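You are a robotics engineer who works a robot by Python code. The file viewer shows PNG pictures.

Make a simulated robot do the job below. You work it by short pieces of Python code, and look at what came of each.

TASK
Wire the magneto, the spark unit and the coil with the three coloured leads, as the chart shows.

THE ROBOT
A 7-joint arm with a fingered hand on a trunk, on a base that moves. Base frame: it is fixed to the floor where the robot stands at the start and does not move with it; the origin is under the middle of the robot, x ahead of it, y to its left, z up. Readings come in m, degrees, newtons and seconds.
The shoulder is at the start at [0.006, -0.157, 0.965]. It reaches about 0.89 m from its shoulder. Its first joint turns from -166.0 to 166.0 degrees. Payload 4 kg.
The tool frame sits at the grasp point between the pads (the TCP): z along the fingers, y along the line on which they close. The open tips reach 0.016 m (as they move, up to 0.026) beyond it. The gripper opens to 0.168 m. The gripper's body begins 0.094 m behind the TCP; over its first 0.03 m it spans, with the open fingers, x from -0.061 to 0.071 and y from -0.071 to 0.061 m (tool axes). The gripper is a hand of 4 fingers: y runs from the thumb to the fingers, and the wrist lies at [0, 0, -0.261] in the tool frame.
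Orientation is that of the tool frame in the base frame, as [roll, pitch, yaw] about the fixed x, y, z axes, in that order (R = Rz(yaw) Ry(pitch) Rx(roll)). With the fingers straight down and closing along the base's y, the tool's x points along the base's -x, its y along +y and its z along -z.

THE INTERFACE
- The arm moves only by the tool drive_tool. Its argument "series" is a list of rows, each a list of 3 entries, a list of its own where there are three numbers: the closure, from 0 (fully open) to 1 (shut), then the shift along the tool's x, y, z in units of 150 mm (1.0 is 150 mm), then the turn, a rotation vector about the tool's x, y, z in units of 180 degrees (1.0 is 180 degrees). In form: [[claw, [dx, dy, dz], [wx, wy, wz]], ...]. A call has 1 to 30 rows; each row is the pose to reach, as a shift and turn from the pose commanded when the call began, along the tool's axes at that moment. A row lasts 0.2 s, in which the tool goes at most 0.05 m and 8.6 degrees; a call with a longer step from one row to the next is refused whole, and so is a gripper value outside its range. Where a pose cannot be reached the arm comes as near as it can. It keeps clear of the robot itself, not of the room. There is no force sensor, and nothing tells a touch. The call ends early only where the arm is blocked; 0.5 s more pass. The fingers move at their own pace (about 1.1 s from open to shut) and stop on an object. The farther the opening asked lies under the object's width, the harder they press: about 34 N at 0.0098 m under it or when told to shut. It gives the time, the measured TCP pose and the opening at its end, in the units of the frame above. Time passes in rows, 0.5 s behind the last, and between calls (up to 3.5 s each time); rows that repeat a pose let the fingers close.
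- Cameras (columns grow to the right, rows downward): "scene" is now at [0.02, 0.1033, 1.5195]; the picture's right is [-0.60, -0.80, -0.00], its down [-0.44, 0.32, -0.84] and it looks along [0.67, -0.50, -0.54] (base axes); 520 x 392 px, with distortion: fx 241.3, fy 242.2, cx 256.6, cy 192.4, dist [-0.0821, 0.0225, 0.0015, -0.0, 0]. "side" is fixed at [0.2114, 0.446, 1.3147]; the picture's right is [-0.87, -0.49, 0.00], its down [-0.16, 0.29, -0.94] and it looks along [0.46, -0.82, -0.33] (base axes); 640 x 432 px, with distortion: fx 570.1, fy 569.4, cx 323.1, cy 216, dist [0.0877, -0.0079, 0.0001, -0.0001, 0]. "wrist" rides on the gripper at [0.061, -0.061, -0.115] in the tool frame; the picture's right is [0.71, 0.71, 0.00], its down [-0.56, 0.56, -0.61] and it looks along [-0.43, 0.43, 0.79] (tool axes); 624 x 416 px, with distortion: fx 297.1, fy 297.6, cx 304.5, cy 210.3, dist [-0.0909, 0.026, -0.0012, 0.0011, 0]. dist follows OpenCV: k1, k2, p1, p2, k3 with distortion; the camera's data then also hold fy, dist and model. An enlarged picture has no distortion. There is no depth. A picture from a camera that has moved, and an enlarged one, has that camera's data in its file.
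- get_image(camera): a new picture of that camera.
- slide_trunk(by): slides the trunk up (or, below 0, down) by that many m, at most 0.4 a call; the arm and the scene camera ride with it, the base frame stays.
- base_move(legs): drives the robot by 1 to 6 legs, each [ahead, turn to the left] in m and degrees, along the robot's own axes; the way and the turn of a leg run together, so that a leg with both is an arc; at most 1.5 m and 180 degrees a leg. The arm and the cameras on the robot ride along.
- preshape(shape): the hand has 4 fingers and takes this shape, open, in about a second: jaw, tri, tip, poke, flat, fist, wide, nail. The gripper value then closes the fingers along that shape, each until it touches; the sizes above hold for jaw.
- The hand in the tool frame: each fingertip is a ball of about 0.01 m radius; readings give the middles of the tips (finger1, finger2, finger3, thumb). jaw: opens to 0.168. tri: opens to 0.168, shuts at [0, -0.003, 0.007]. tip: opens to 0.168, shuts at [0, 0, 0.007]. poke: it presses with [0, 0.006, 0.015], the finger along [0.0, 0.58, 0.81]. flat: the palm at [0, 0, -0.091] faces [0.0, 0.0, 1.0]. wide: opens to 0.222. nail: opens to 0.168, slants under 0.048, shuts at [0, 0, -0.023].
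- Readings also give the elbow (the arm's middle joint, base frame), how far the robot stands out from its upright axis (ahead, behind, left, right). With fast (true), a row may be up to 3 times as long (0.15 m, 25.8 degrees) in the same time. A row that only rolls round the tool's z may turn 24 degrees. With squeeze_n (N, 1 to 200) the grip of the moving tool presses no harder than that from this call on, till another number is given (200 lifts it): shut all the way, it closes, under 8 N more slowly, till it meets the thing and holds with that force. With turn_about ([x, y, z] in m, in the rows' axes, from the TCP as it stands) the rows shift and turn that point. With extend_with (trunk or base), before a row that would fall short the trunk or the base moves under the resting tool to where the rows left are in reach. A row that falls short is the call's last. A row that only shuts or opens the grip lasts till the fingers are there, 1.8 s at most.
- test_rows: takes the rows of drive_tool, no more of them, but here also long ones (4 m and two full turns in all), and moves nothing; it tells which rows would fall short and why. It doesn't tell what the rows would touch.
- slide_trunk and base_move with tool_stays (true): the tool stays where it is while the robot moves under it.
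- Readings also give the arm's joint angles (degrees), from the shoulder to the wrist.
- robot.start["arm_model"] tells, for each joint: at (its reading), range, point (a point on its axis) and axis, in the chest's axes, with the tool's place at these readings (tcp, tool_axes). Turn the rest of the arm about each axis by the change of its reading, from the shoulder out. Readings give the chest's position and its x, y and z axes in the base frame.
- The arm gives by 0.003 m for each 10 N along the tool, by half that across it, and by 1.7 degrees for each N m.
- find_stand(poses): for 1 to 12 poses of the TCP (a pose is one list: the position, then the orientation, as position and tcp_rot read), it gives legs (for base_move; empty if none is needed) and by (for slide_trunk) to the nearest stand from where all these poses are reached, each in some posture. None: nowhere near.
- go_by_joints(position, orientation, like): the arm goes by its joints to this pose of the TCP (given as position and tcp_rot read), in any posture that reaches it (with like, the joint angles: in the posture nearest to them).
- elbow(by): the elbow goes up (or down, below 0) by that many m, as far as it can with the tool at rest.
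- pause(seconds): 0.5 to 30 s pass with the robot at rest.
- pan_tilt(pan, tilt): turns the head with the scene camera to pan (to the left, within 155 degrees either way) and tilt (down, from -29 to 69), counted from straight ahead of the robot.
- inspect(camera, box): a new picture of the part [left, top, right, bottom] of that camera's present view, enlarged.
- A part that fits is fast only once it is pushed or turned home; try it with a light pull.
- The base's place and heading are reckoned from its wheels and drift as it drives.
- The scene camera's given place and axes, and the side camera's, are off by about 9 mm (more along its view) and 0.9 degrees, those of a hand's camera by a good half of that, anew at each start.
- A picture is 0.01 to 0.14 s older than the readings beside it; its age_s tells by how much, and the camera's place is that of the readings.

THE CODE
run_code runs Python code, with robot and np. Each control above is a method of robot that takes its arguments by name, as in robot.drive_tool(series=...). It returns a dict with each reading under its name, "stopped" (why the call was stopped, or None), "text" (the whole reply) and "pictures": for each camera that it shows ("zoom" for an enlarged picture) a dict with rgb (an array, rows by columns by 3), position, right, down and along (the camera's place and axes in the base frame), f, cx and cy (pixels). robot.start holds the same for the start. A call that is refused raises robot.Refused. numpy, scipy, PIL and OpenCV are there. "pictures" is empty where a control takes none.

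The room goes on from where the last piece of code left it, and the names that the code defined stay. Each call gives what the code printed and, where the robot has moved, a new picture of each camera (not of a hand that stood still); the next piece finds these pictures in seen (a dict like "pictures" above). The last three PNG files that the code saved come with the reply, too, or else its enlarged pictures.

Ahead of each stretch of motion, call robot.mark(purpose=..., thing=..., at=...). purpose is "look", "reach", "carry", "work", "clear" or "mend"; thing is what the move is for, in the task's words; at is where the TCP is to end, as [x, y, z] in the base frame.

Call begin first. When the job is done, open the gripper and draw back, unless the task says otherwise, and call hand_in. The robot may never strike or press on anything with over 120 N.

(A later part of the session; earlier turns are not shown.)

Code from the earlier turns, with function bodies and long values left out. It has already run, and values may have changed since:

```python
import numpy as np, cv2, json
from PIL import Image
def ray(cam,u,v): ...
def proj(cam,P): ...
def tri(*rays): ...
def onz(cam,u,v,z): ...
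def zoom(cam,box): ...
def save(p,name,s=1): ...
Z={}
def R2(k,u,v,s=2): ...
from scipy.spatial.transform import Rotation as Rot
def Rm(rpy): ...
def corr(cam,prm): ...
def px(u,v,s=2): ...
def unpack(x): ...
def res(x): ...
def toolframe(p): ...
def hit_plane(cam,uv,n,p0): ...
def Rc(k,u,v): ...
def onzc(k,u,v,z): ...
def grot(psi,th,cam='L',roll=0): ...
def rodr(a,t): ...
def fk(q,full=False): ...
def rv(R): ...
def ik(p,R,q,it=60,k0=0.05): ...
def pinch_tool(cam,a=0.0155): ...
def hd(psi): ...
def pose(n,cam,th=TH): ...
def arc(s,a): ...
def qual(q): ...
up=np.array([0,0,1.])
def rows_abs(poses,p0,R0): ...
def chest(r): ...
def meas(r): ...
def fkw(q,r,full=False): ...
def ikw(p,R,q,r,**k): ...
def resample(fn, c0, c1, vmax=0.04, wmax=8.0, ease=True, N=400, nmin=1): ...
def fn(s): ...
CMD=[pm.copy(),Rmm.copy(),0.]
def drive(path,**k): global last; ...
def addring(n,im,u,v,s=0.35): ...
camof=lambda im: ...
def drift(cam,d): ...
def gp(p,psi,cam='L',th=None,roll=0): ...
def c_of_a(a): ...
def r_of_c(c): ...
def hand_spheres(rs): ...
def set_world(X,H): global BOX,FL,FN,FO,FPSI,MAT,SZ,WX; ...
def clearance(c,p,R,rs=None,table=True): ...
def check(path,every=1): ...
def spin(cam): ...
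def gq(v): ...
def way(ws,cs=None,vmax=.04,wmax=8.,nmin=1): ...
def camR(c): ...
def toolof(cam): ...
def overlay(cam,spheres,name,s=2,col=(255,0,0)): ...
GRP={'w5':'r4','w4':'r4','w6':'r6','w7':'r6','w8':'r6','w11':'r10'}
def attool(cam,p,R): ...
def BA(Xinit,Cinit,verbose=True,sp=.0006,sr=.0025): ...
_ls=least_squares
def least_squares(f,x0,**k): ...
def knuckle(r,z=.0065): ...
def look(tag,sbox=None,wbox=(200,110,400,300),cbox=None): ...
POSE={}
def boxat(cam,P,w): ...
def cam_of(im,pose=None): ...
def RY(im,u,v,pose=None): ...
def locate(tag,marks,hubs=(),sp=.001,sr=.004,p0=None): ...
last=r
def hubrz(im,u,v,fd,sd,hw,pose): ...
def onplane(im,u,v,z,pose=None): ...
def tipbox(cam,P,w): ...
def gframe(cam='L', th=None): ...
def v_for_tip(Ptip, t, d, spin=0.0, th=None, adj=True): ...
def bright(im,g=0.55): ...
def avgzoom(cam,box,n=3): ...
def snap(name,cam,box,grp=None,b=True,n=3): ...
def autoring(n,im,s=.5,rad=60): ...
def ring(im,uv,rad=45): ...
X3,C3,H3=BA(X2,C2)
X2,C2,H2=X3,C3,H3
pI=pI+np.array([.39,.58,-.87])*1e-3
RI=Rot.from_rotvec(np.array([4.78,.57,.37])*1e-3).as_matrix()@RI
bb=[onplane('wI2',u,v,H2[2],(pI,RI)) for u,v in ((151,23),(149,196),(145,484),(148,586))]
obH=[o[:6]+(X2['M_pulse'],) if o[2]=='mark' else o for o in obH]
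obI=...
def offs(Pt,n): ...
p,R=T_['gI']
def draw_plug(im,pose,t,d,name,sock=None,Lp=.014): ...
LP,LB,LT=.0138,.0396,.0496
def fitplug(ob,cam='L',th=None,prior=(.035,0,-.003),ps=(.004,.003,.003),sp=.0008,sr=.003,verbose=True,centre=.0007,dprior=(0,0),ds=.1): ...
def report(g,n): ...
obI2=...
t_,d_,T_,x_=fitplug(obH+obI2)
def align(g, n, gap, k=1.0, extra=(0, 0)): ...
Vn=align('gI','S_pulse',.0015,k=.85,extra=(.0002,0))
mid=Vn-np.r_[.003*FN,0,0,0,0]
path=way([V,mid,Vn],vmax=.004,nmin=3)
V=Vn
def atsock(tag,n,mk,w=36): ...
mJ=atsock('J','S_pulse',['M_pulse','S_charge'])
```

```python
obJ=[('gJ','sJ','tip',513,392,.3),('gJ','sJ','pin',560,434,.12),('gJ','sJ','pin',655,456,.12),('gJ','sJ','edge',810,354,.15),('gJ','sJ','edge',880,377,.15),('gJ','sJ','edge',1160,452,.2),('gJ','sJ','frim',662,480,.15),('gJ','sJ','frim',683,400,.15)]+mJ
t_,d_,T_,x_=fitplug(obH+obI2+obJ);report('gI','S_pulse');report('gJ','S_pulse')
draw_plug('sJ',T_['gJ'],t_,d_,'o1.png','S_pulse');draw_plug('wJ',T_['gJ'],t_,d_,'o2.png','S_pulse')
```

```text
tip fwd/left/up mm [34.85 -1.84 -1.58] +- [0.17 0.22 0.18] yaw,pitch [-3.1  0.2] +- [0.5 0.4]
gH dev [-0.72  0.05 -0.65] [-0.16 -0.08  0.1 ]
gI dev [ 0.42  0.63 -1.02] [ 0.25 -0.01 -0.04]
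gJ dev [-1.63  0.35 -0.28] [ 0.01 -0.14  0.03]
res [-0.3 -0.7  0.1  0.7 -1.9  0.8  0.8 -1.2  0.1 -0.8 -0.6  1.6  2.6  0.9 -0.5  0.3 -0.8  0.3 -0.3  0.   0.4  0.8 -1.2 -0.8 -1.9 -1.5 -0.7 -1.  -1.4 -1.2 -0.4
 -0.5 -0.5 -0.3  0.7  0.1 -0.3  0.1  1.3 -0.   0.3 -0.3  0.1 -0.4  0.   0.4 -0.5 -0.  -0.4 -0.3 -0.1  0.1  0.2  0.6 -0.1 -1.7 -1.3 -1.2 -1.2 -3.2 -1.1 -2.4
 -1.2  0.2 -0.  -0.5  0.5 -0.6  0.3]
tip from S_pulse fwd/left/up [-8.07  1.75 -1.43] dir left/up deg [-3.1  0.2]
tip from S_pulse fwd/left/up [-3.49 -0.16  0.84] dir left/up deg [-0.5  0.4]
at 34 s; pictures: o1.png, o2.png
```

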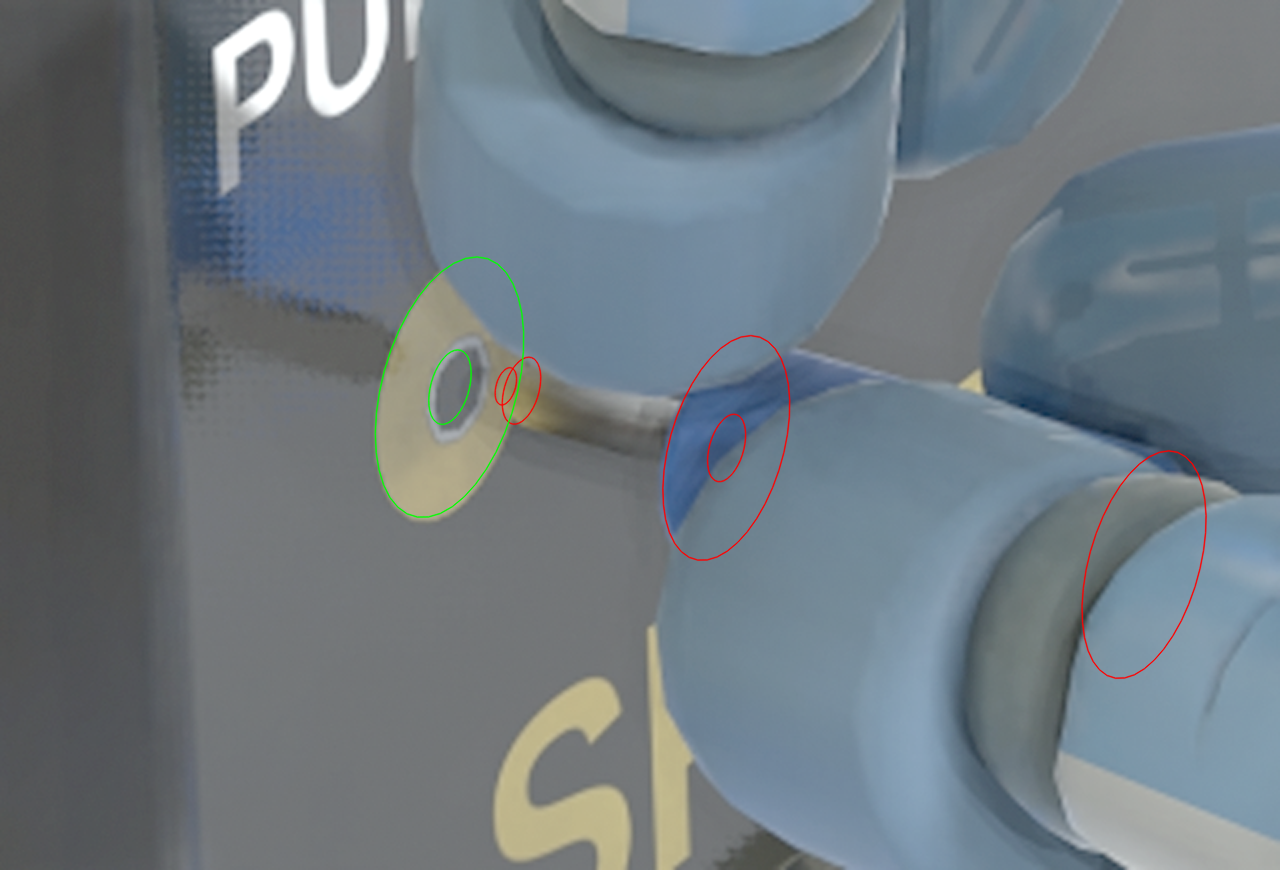

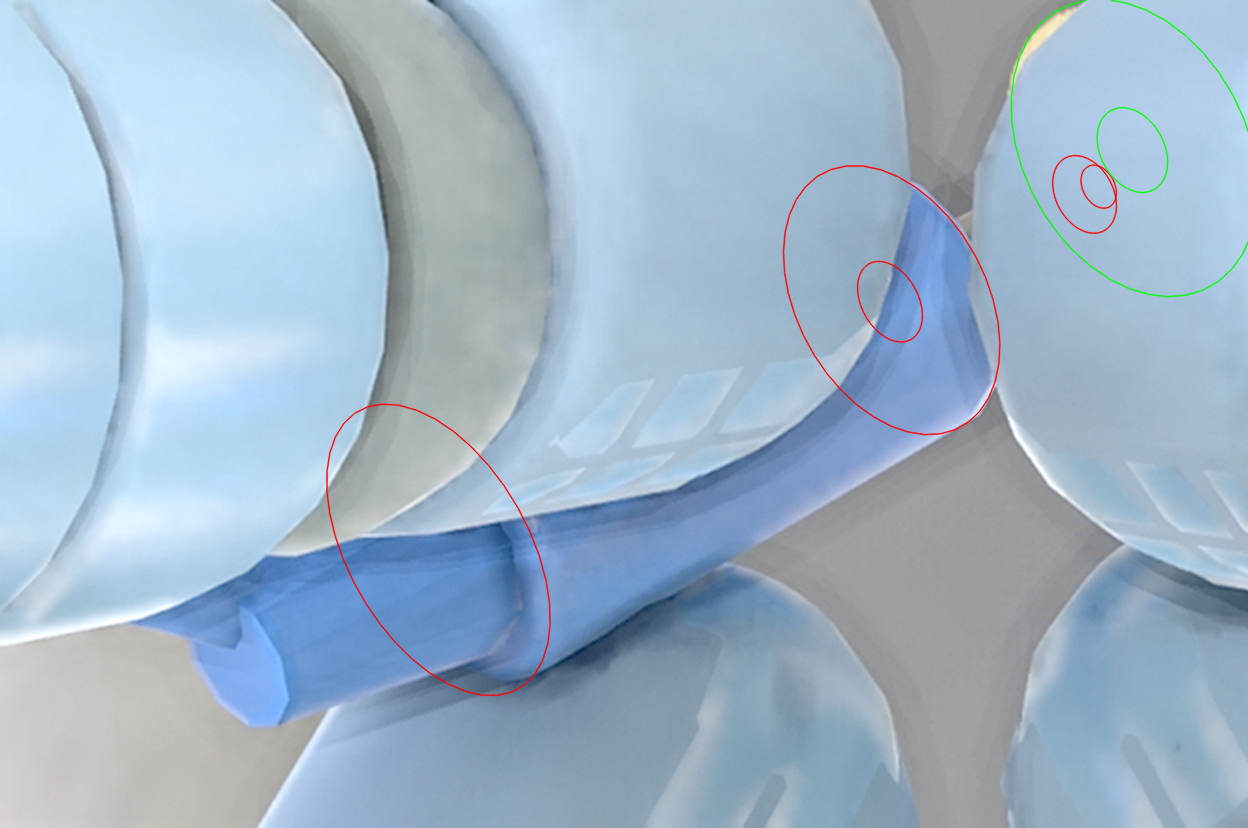

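```python
Va=V+np.r_[.0015*FN+.0001*FL-.0007*up,0,0,0,0];Vn=Va+np.r_[.0075*FN,0,0,0,0]
path=way([V,Va,Vn],vmax=.0018);print(len(path))
r=drive(path);V=Vn
mK=atsock('K','S_pulse',['M_pulse','S_charge'])
```

```text
7
t 35.4 pos [ 0.7134 -0.2548  0.8662] err mm [-2.1  2.2  0.2] deg [ 0.09  0.11 -0.07] w 0.0169 q [45.8, -59.7, 21.1, 136.6, -13.5, -28.0, 29.2] chest z 1.0451
tips [[0.0132, -0.0002, 0.0047], [0.0003, 0.014, 0.0049], [-0.0173, -0.0006, 0.0064], [0.0004, -0.0177, 0.0071]]
M_pulse wKm0 [671.3 408.9] off [22.1 -7.3] axes [65.6 97. ]
S_charge wKm1 [654.3 384.5] off [ 14.  -11.8] axes [28.1 54.2]
at 35 s; pictures: scene, wrist, side, sK.png, wK.png
```

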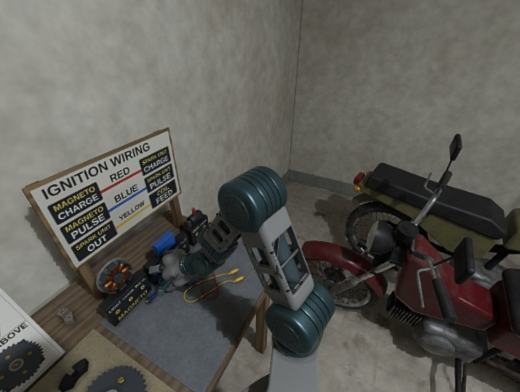

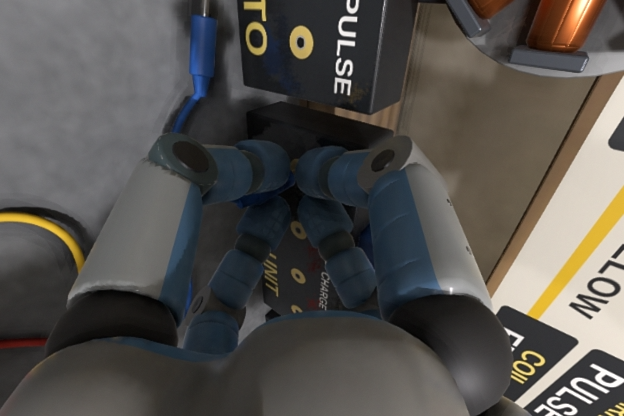

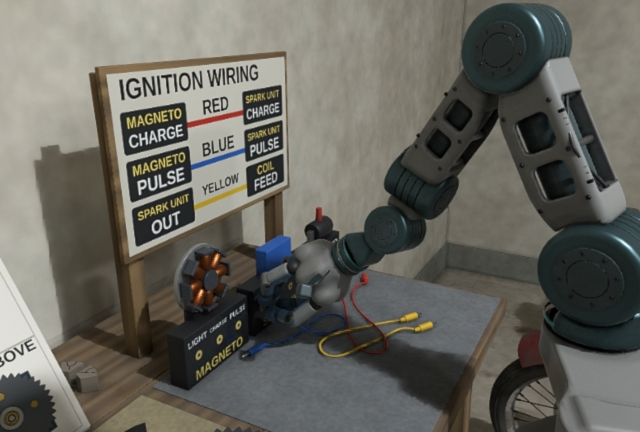

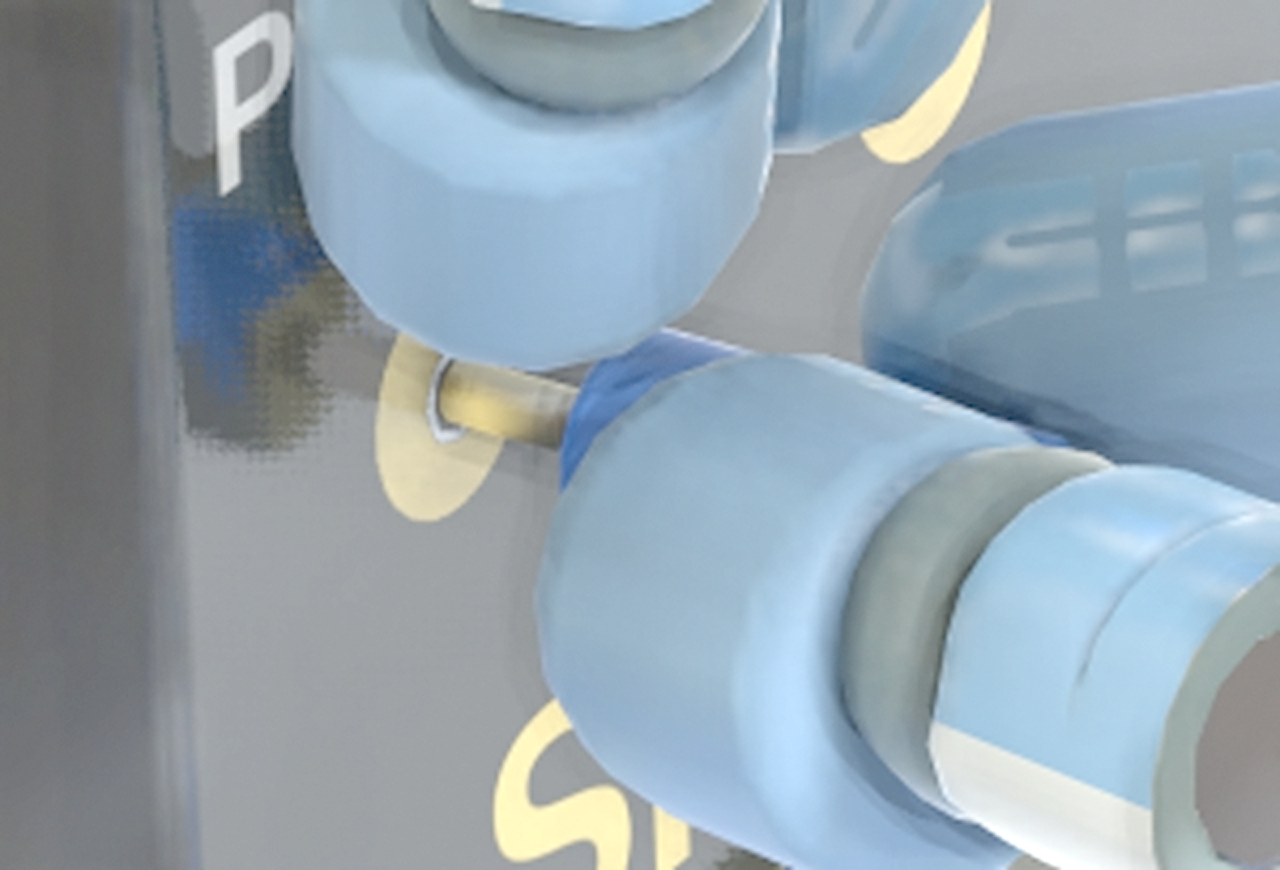

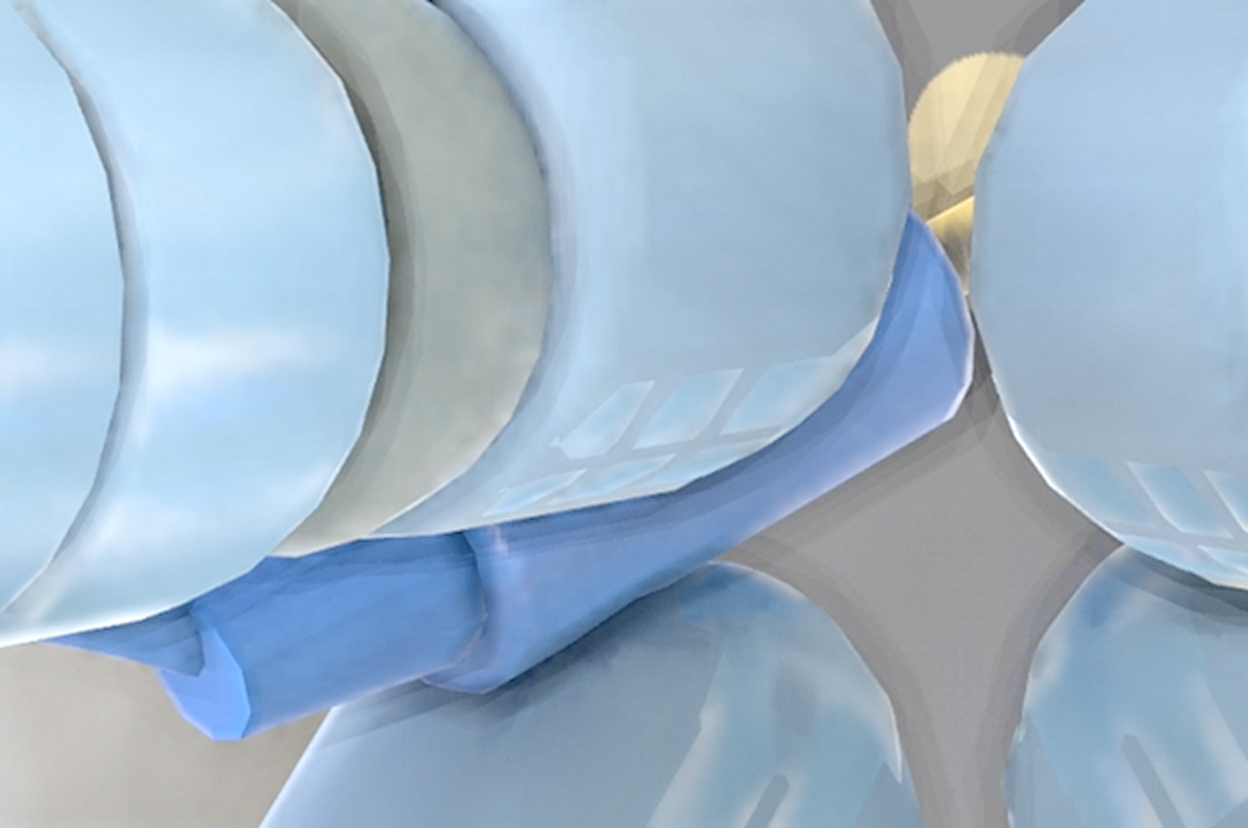

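```python
COPEN=c_of_a(.0165)
Vn=V+np.r_[-.0165*FN-.0033*up,0,3,0,0]
path=[(COPEN,CMD[0].copy(),CMD[1].copy())]*2+[(COPEN,p,R) for c,p,R in way([V,Vn],vmax=.007)]
r=drive(path);V=Vn
mL=atsock('L','S_pulse',['M_pulse','S_charge'],w=44)
```

```text
t 37.4 pos [ 0.696  -0.255   0.8622] err mm [-2.2  2.4 -0.7] deg [ 0.16  0.11 -0.03] w 0.0284 q [51.8, -65.8, 23.5, 138.3, -15.2, -34.8, 27.6] chest z 1.0449
tips [[0.0224, -0.0001, 0.0067], [-0.0001, 0.0243, 0.0071], [-0.0232, 0.0001, 0.0066], [0.0003, -0.0236, 0.0064]]
M_pulse wLm0 [637.9 419.7] off [ 7.7 -2. ] axes [66.6 90.2]
S_charge wLm1 [638.2 398.9] off [ 7.3 -5.5] axes [30.5 52.3]
at 37 s; pictures: scene, wrist, side, sL.png, wL.png
```

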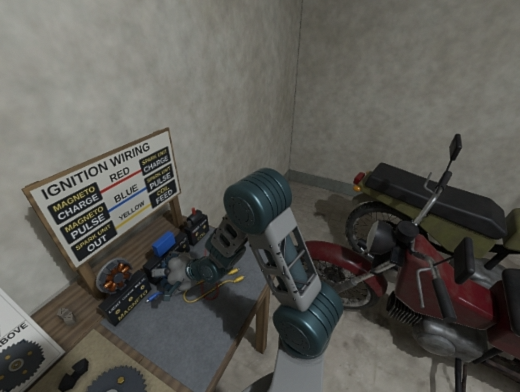

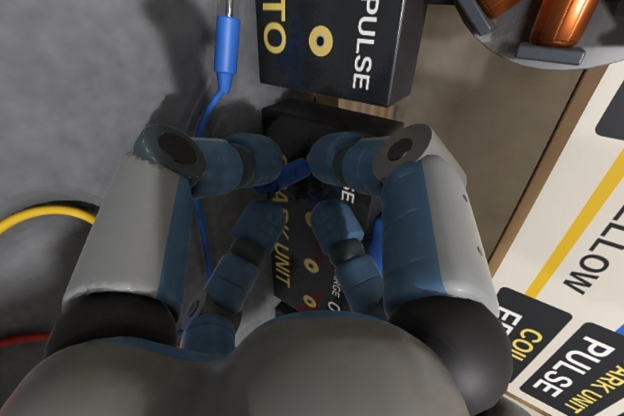

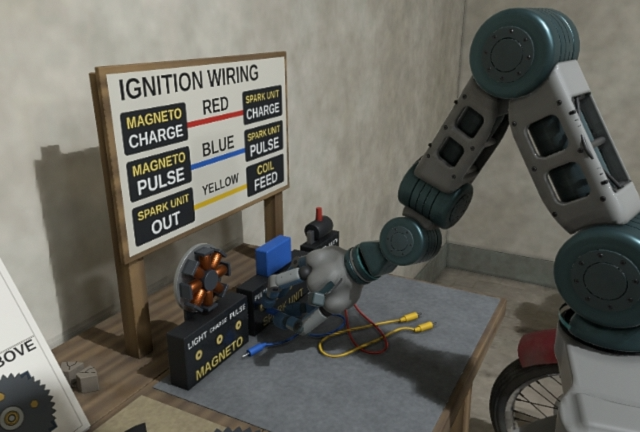

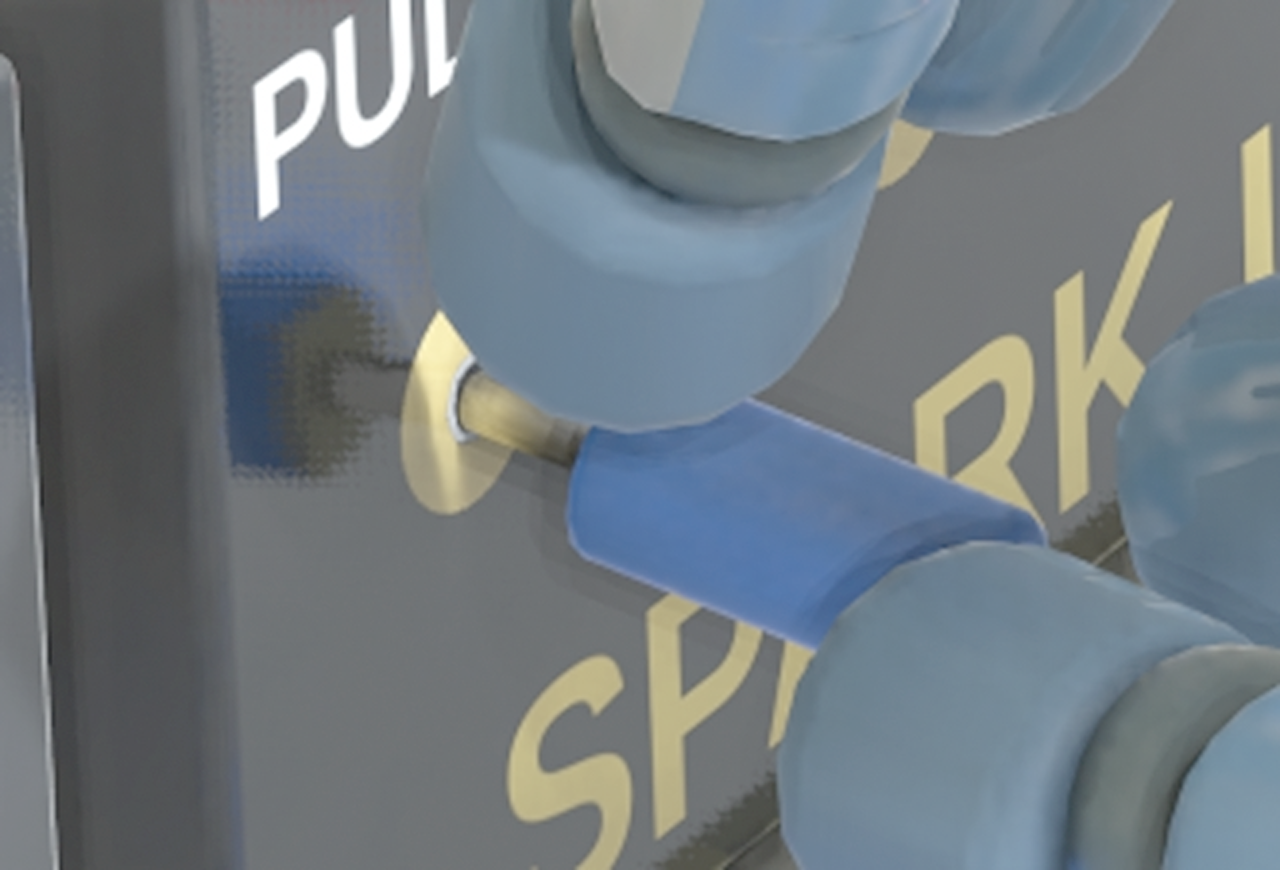

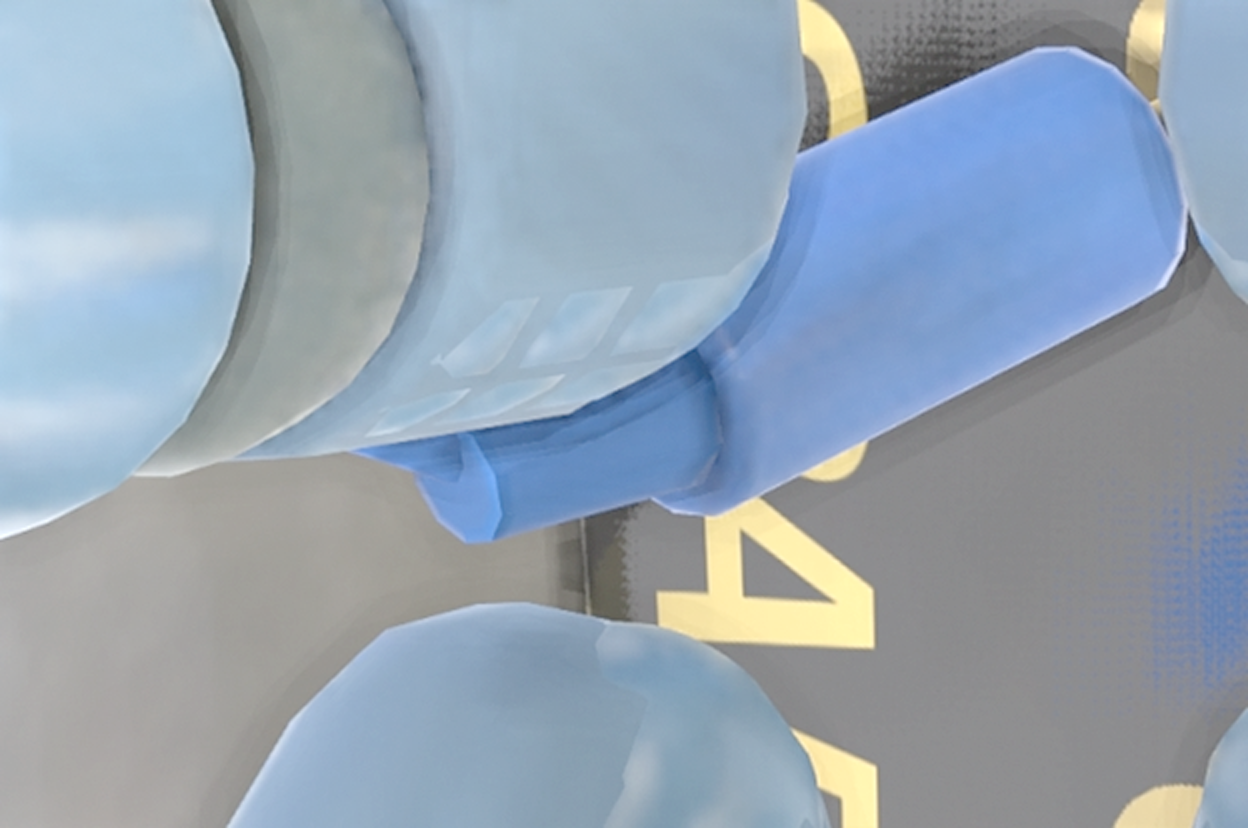

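```python
obL=[('gL','sL','edge',765,404,.12),('gL','sL','edge',1020,512,.12),('gL','sL','edge',590,561,.12),('gL','sL','edge',810,648,.12),('gL','sL','frim',568,500,.15),('gL','sL','frim',585,440,.15),('gL','sL','rrim',1044,535,.2),('gL','sL','pin',500,442,.2),('gL','sL','pin',570,467,.2),
     ('gL','wL','edge',810,147,.1),('gL','wL','edge',1030,52,.1),('gL','wL','edge',735,507,.1),('gL','wL','edge',1160,290,.1),('gL','wL','frim',1120,72,.12),('gL','wL','frim',1186,220,.12),('gL','wL','rrim',668,507,.2),('gL','wL','back',458,487,.3)]+mL
t_,d_,T_,x_=fitplug(obL,th=55,prior=(.046,0,0),ps=(.01,.005,.005),centre=.01,ds=.3);report('gL','S_pulse')
def axis_at(g,n,s):
    p,R=T_[g];return offs(R@(t_-s*d_)+p,n)
print('front',axis_at('gL','S_pulse',LP),'rear',axis_at('gL','S_pulse',LB),'back',axis_at('gL','S_pulse',LT))
p,R=T_['gL'];print('tips',[offs(R@np.array(t)+p,'S_pulse') for t in last['fingertips']])
for a in (.0124,.0115,.010): print(a,offs(R@pinch_tool('L',a)+p,'S_pulse'))
draw_plug('sL',T_['gL'],t_,d_,'o1.png','S_pulse',LP)
```

```text
tip fwd/left/up mm [48.76 -2.11  1.57] +- [0.5  0.33 0.34] yaw,pitch [-2.3  8.1] +- [0.7 0.7]
gL dev [-1.29 -0.15 -0.17] [ 0.07 -0.01 -0.04]
res [ 0.3 -1.1  0.9 -1.2 -0.4 -0.3 -0.4 -0.  -1.1  0.2 -0.7 -0.1 -0.7  0.1 -0.1 -1.1 -1.1  1.  -0.3 -0.2 -0.   0.2]
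tip from S_pulse fwd/left/up [ 3.2  -0.22  0.05] dir left/up deg [0.2 8.1]
front [-10.46  -0.28  -1.91] rear [-36.    -0.39  -5.58] back [-45.9   -0.43  -7.  ]
tips [array([-28.67,  16.35,  24.27]), array([-26.08, -16.74,  25.1 ]), array([-45.67, -16.81,  -2.02]), array([-47.42,  16.52,  -1.99])]
0.0124 [-43.83  -0.24   0.99]
0.0115 [-43.32  -0.22   1.73]
0.01 [-42.46  -0.18   2.96]
at 37 s; pictures: o1.png
```

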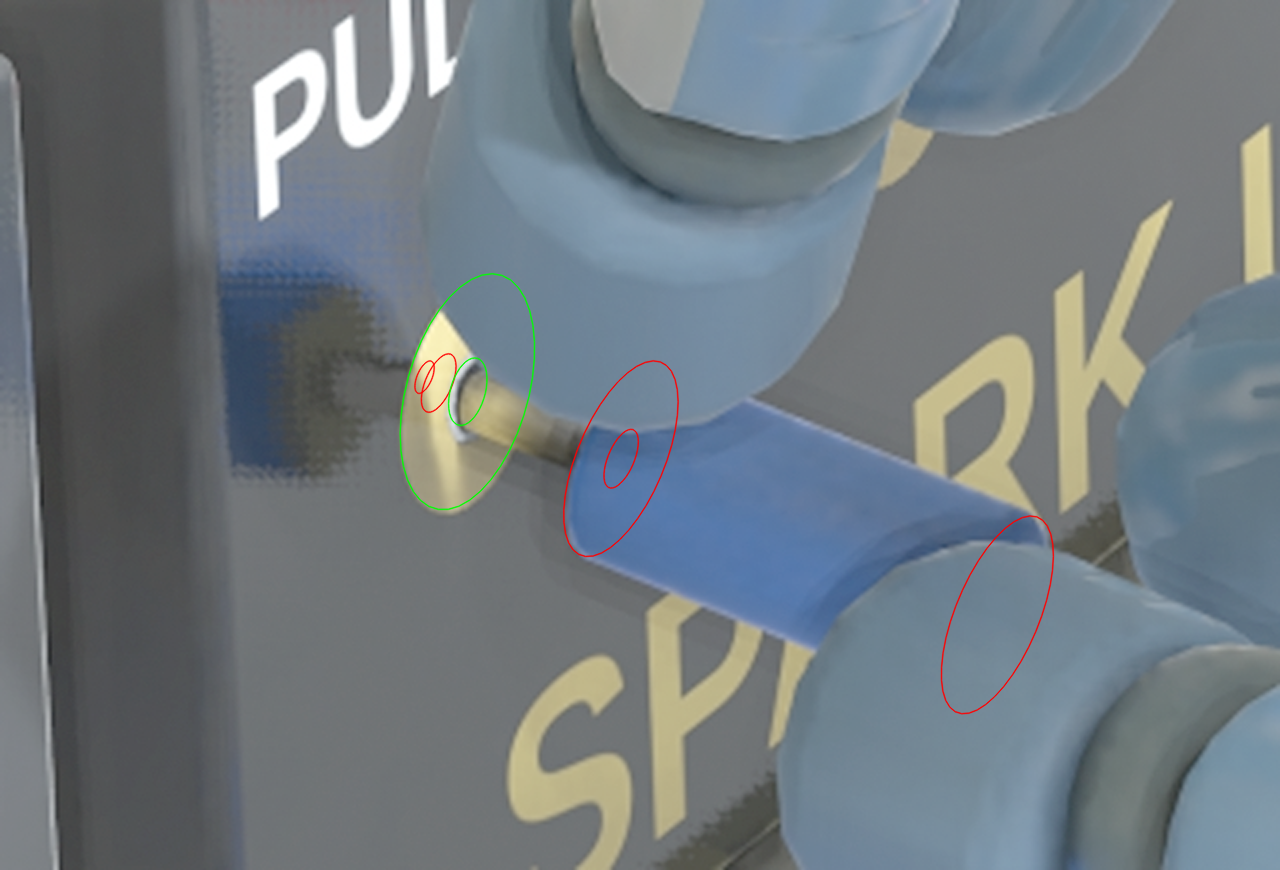

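```python
def v_pinch(Pw,a,psi,th,spin=0.):
    # waypoint that puts the middle of the two lower tips (half gap a) at Pw
    R=grot(psi,th,'L');return np.r_[Pw+R@(pinch_tool('L')-pinch_tool('L',a)),psi,th,spin,0]
p,R=T_['gL'];dev=p-POSE['gL'][0];dw=R@d_;pitch=np.degrees(np.arcsin(dw[2]))
Pb=R@(t_-.0455*d_)+p+.0008*up
Vn=v_pinch(Pb-dev,.0113,V[3],54+pitch);print(V,Vn,offs(Pb,'S_pulse'))
path=way([V,Vn],vmax=.005,wmax=4);print(clearance(*path[-1]))
CP=1-2*(.0125-.0095)/.168
r=drive(path+[(CP,)+gq(Vn)]*6,squeeze_n=15);V=Vn
mM=atsock('M','S_pulse',['M_pulse','S_charge'],w=44)
```

```text
[ 0.695  -0.2576  0.8462  3.7709 55.0209  0.      0.    ] [ 0.6968 -0.2577  0.8384  3.7709 62.1757  0.      0.    ] [-41.84  -0.41  -5.62]
((np.float64(17.4), 'spark', 'tip1'), (np.float64(21.6), 'kn2'))
t 40.1 pos [ 0.6962 -0.258   0.8562] err mm [-1.7 -0.4  0.8] deg [ 0.04  0.12 -0.05] w 0.014 q [56.9, -69.1, 32.1, 137.3, -22.4, -48.2, 20.0] chest z 1.0449
tips [[0.009, 0.0007, 0.004], [0.0008, 0.0092, 0.0043], [-0.0153, -0.0003, 0.0052], [0.0004, -0.0141, 0.0051]]
M_pulse wMm0 [638.5 405.3] off [ 8.2 -9.2] axes [72.5 91.7]
S_charge wMm1 [635.8 387.1] off [  6.  -11.2] axes [32.6 52.4]
at 41 s; pictures: scene, wrist, side, sM.png, wM.png
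```

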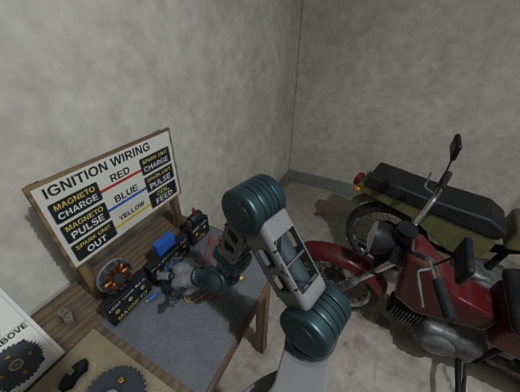

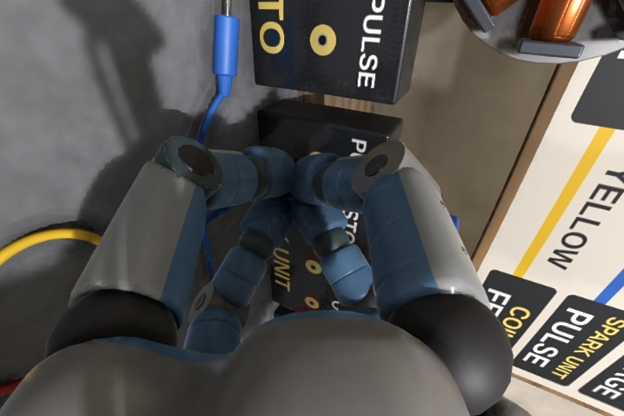

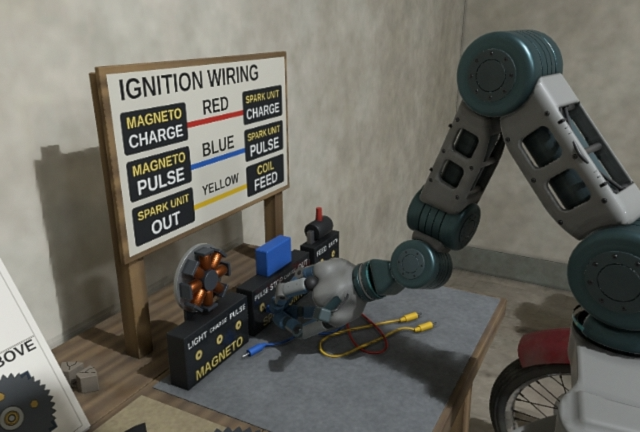

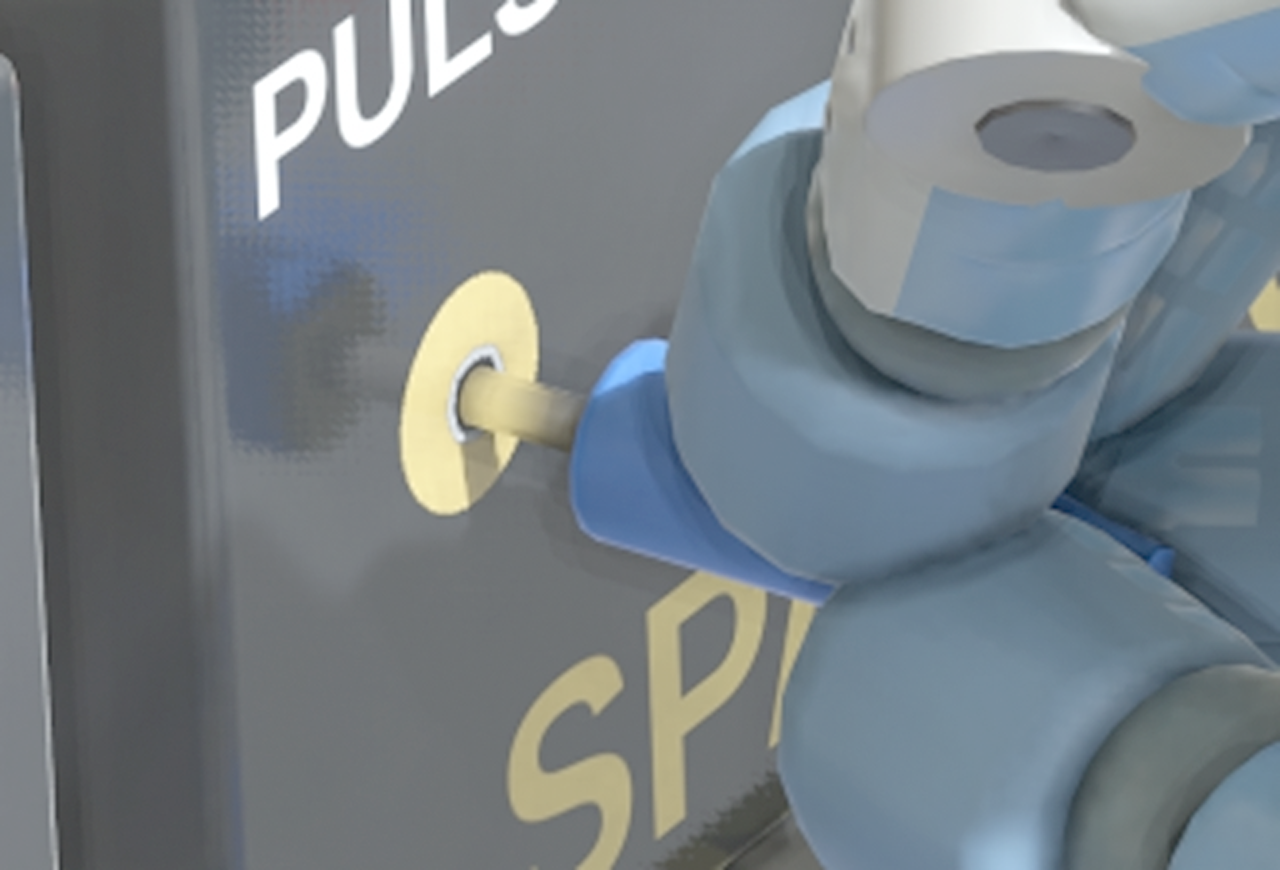

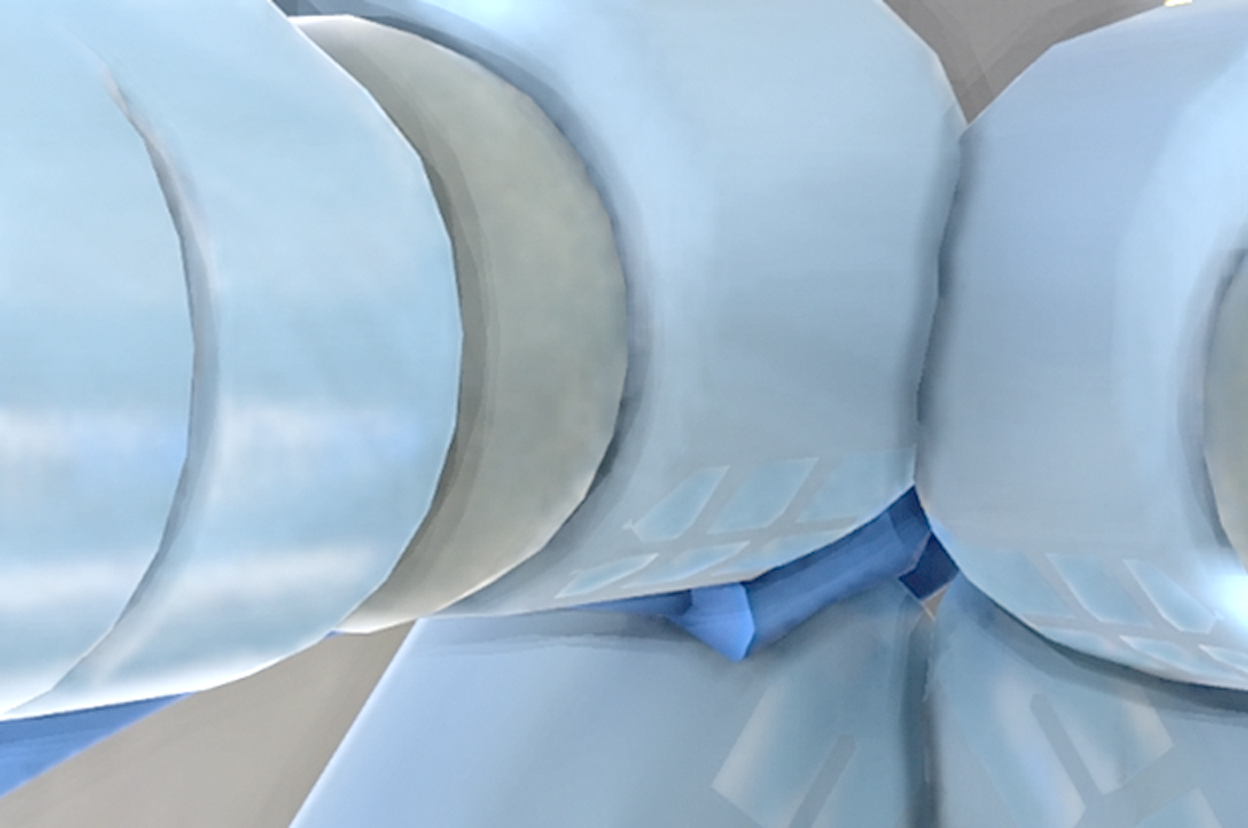

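```python
obM=[('gM','sM','edge',610,546,.12),('gM','sM','edge',825,604,.12),('gM','sM','frim',570,480,.15),('gM','sM','frim',598,382,.15),('gM','sM','frim',645,340,.15),('gM','sM','pin',500,372,.25),('gM','sM','pin',580,394,.25),('gM','sM','pin',500,432,.25),('gM','sM','pin',570,452,.25),
     ('gM','wM','back',712,612,.5),('gM','sM','back',1150,575,1.2),('gM','wM','rrim',915,595,.4)]+mM
def insock(ob,g,n,th,prior,**k):
    # as fitplug, with the pin known to pass through the hole
    global t_,d_,T_,x_
    t_,d_,T_,x_=fitplug(ob,th=th,prior=prior,ps=(.01,.005,.005),centre=.002,ds=.3,**k);report(g,n)
    print('front',axis_at(g,n,LP),'rear',axis_at(g,n,LB),'back',axis_at(g,n,LT))
    p,R=T_[g];print('tips',[offs(R@np.array(t)+p,n) for t in POSE[g][2]['fingertips']])
insock(obM,'gM','S_pulse',62.2,(.048,0,.005))
draw_plug('sM',T_['gM'],t_,d_,'o1.png','S_pulse',LP);draw_plug('wM',T_['gM'],t_,d_,'o2.png','S_pulse',LP)
```

```text
tip fwd/left/up mm [46.89 -1.18  8.99] +- [1.09 2.15 1.38] yaw,pitch [-1.9  1. ] +- [1.9 1.2]
gM dev [-1.38 -0.61 -0.13] [-0.03 -0.   -0.11]
res [ 1.  -0.2  0.3 -0.2 -0.4  0.1  0.1 -1.1 -1.  -0.9  0.8  0.   0.5 -1.  -0.2  0.1  0.5 -0.1]
tip from S_pulse fwd/left/up [ 3.   -0.09 -0.32] dir left/up deg [0.6 1. ]
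front [-10.79  -0.24  -0.56] rear [-36.59  -0.52  -1.02] back [-46.58  -0.63  -1.19]
tips [array([-36.38,   5.24,  11.88]), array([-35.5 ,  -6.54,  11.93]), array([-42.94, -11.55,  -4.5 ]), array([-43.32,   9.32,  -3.27])]
at 41 s; pictures: o1.png, o2.png
```

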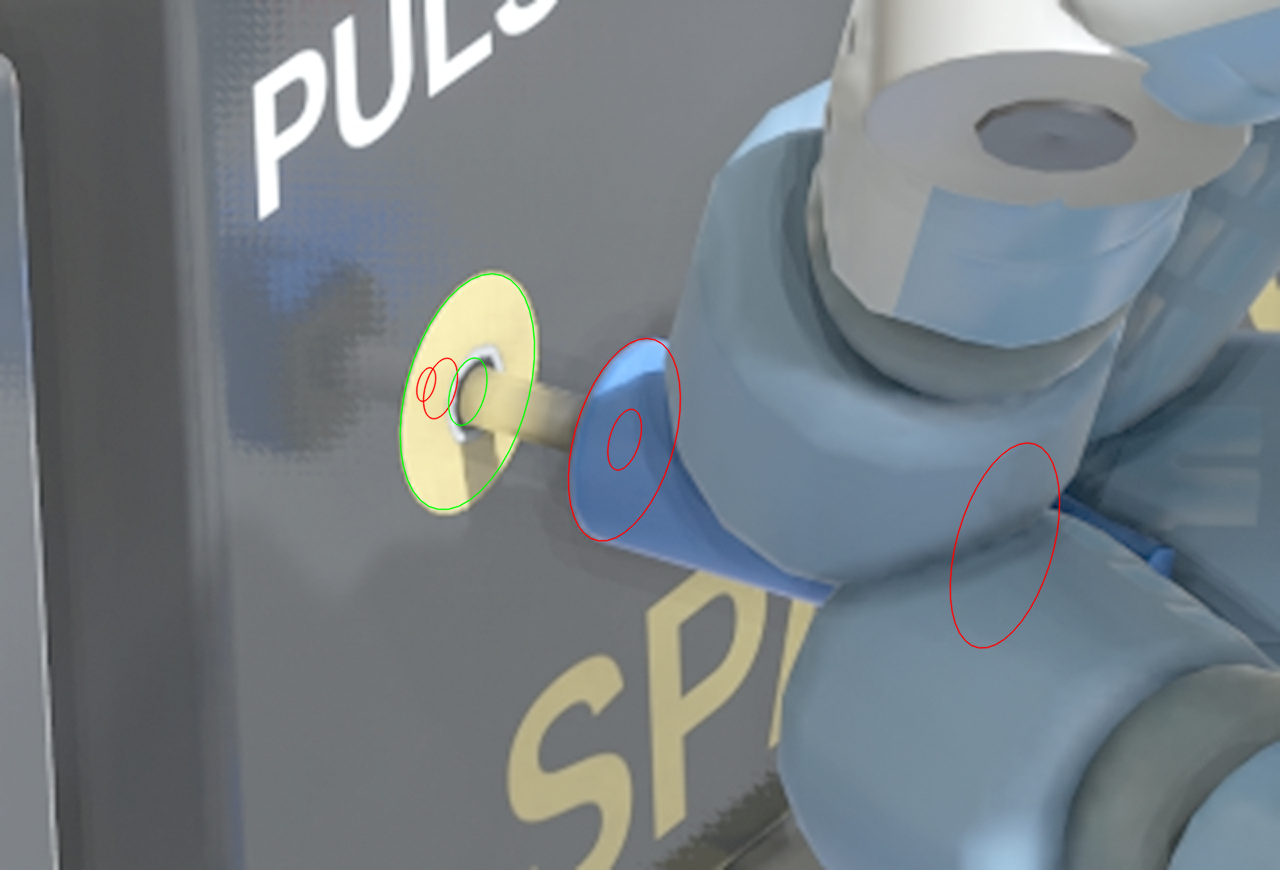

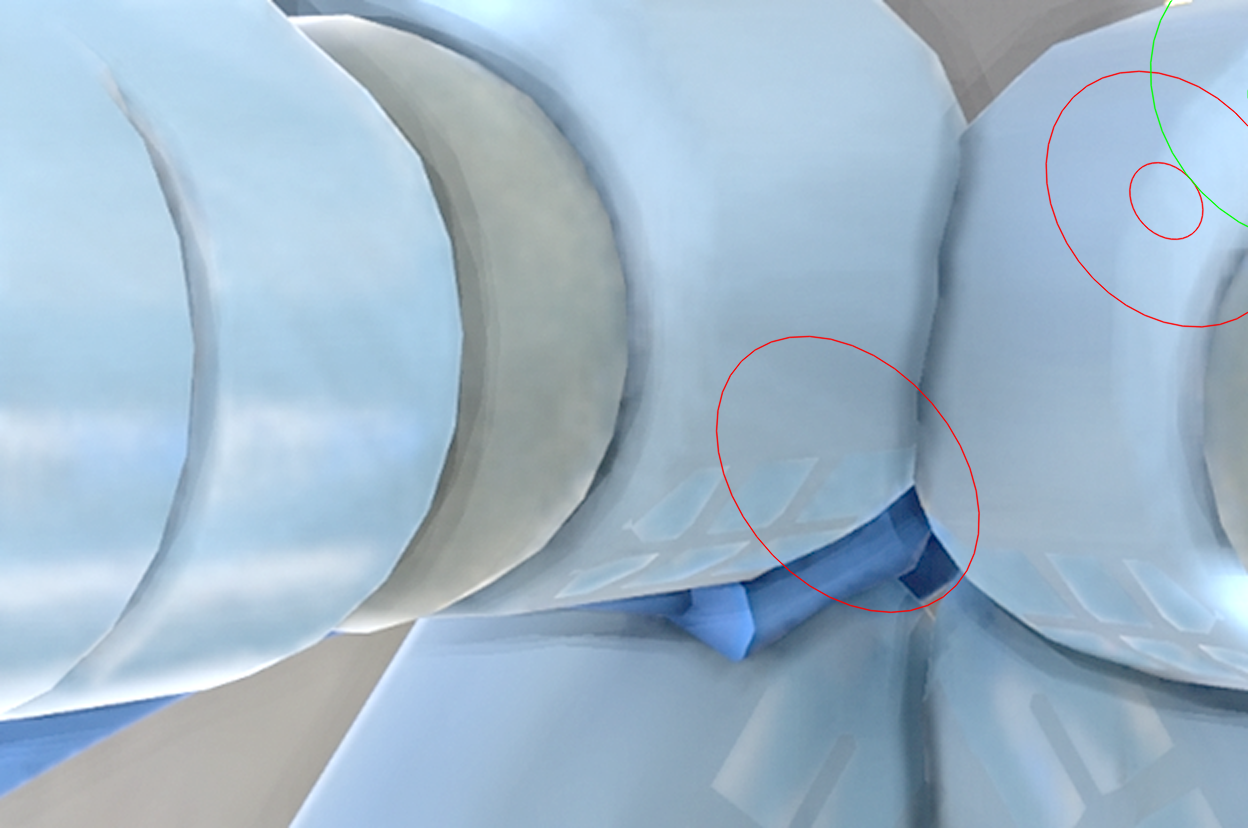

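```python
Va=V+np.r_[.002*FN+.0004*FL+.0007*up,0,0,0,0];Vn=Va+np.r_[.0105*FN,0,0,0,0]
path=way([V,Va,Vn],vmax=.002);print(len(path),clearance(*path[-1]))
robot.mark(purpose='work',thing='blue lead, first plug: push home',at=list(map(float,path[-1][1])))
r=drive(path);V=Vn
mN=atsock('N','S_pulse',['M_pulse','S_charge'],w=44)
```

```text
8 ((np.float64(8.8), 'spark', 'tip1'), (np.float64(27.2), 'kn2'))
t 43.0 pos [ 0.7019 -0.2571  0.8552] err mm [-8.5 -0.1 -0.9] deg [-0.    0.56 -0.24] w 0.0141 q [55.5, -68.0, 32.1, 136.3, -21.4, -47.0, 21.1] chest z 1.0448
tips [[0.009, 0.0007, 0.004], [0.0008, 0.0092, 0.0043], [-0.0153, -0.0003, 0.0052], [0.0004, -0.0141, 0.0051]]
M_pulse wNm0 [725.8 367.5] off [ 50.8 -27.4] axes [74.7 95.7]
none S_charge wNm1
at 43 s; pictures: scene, wrist, side, sN.png, wN.png
```

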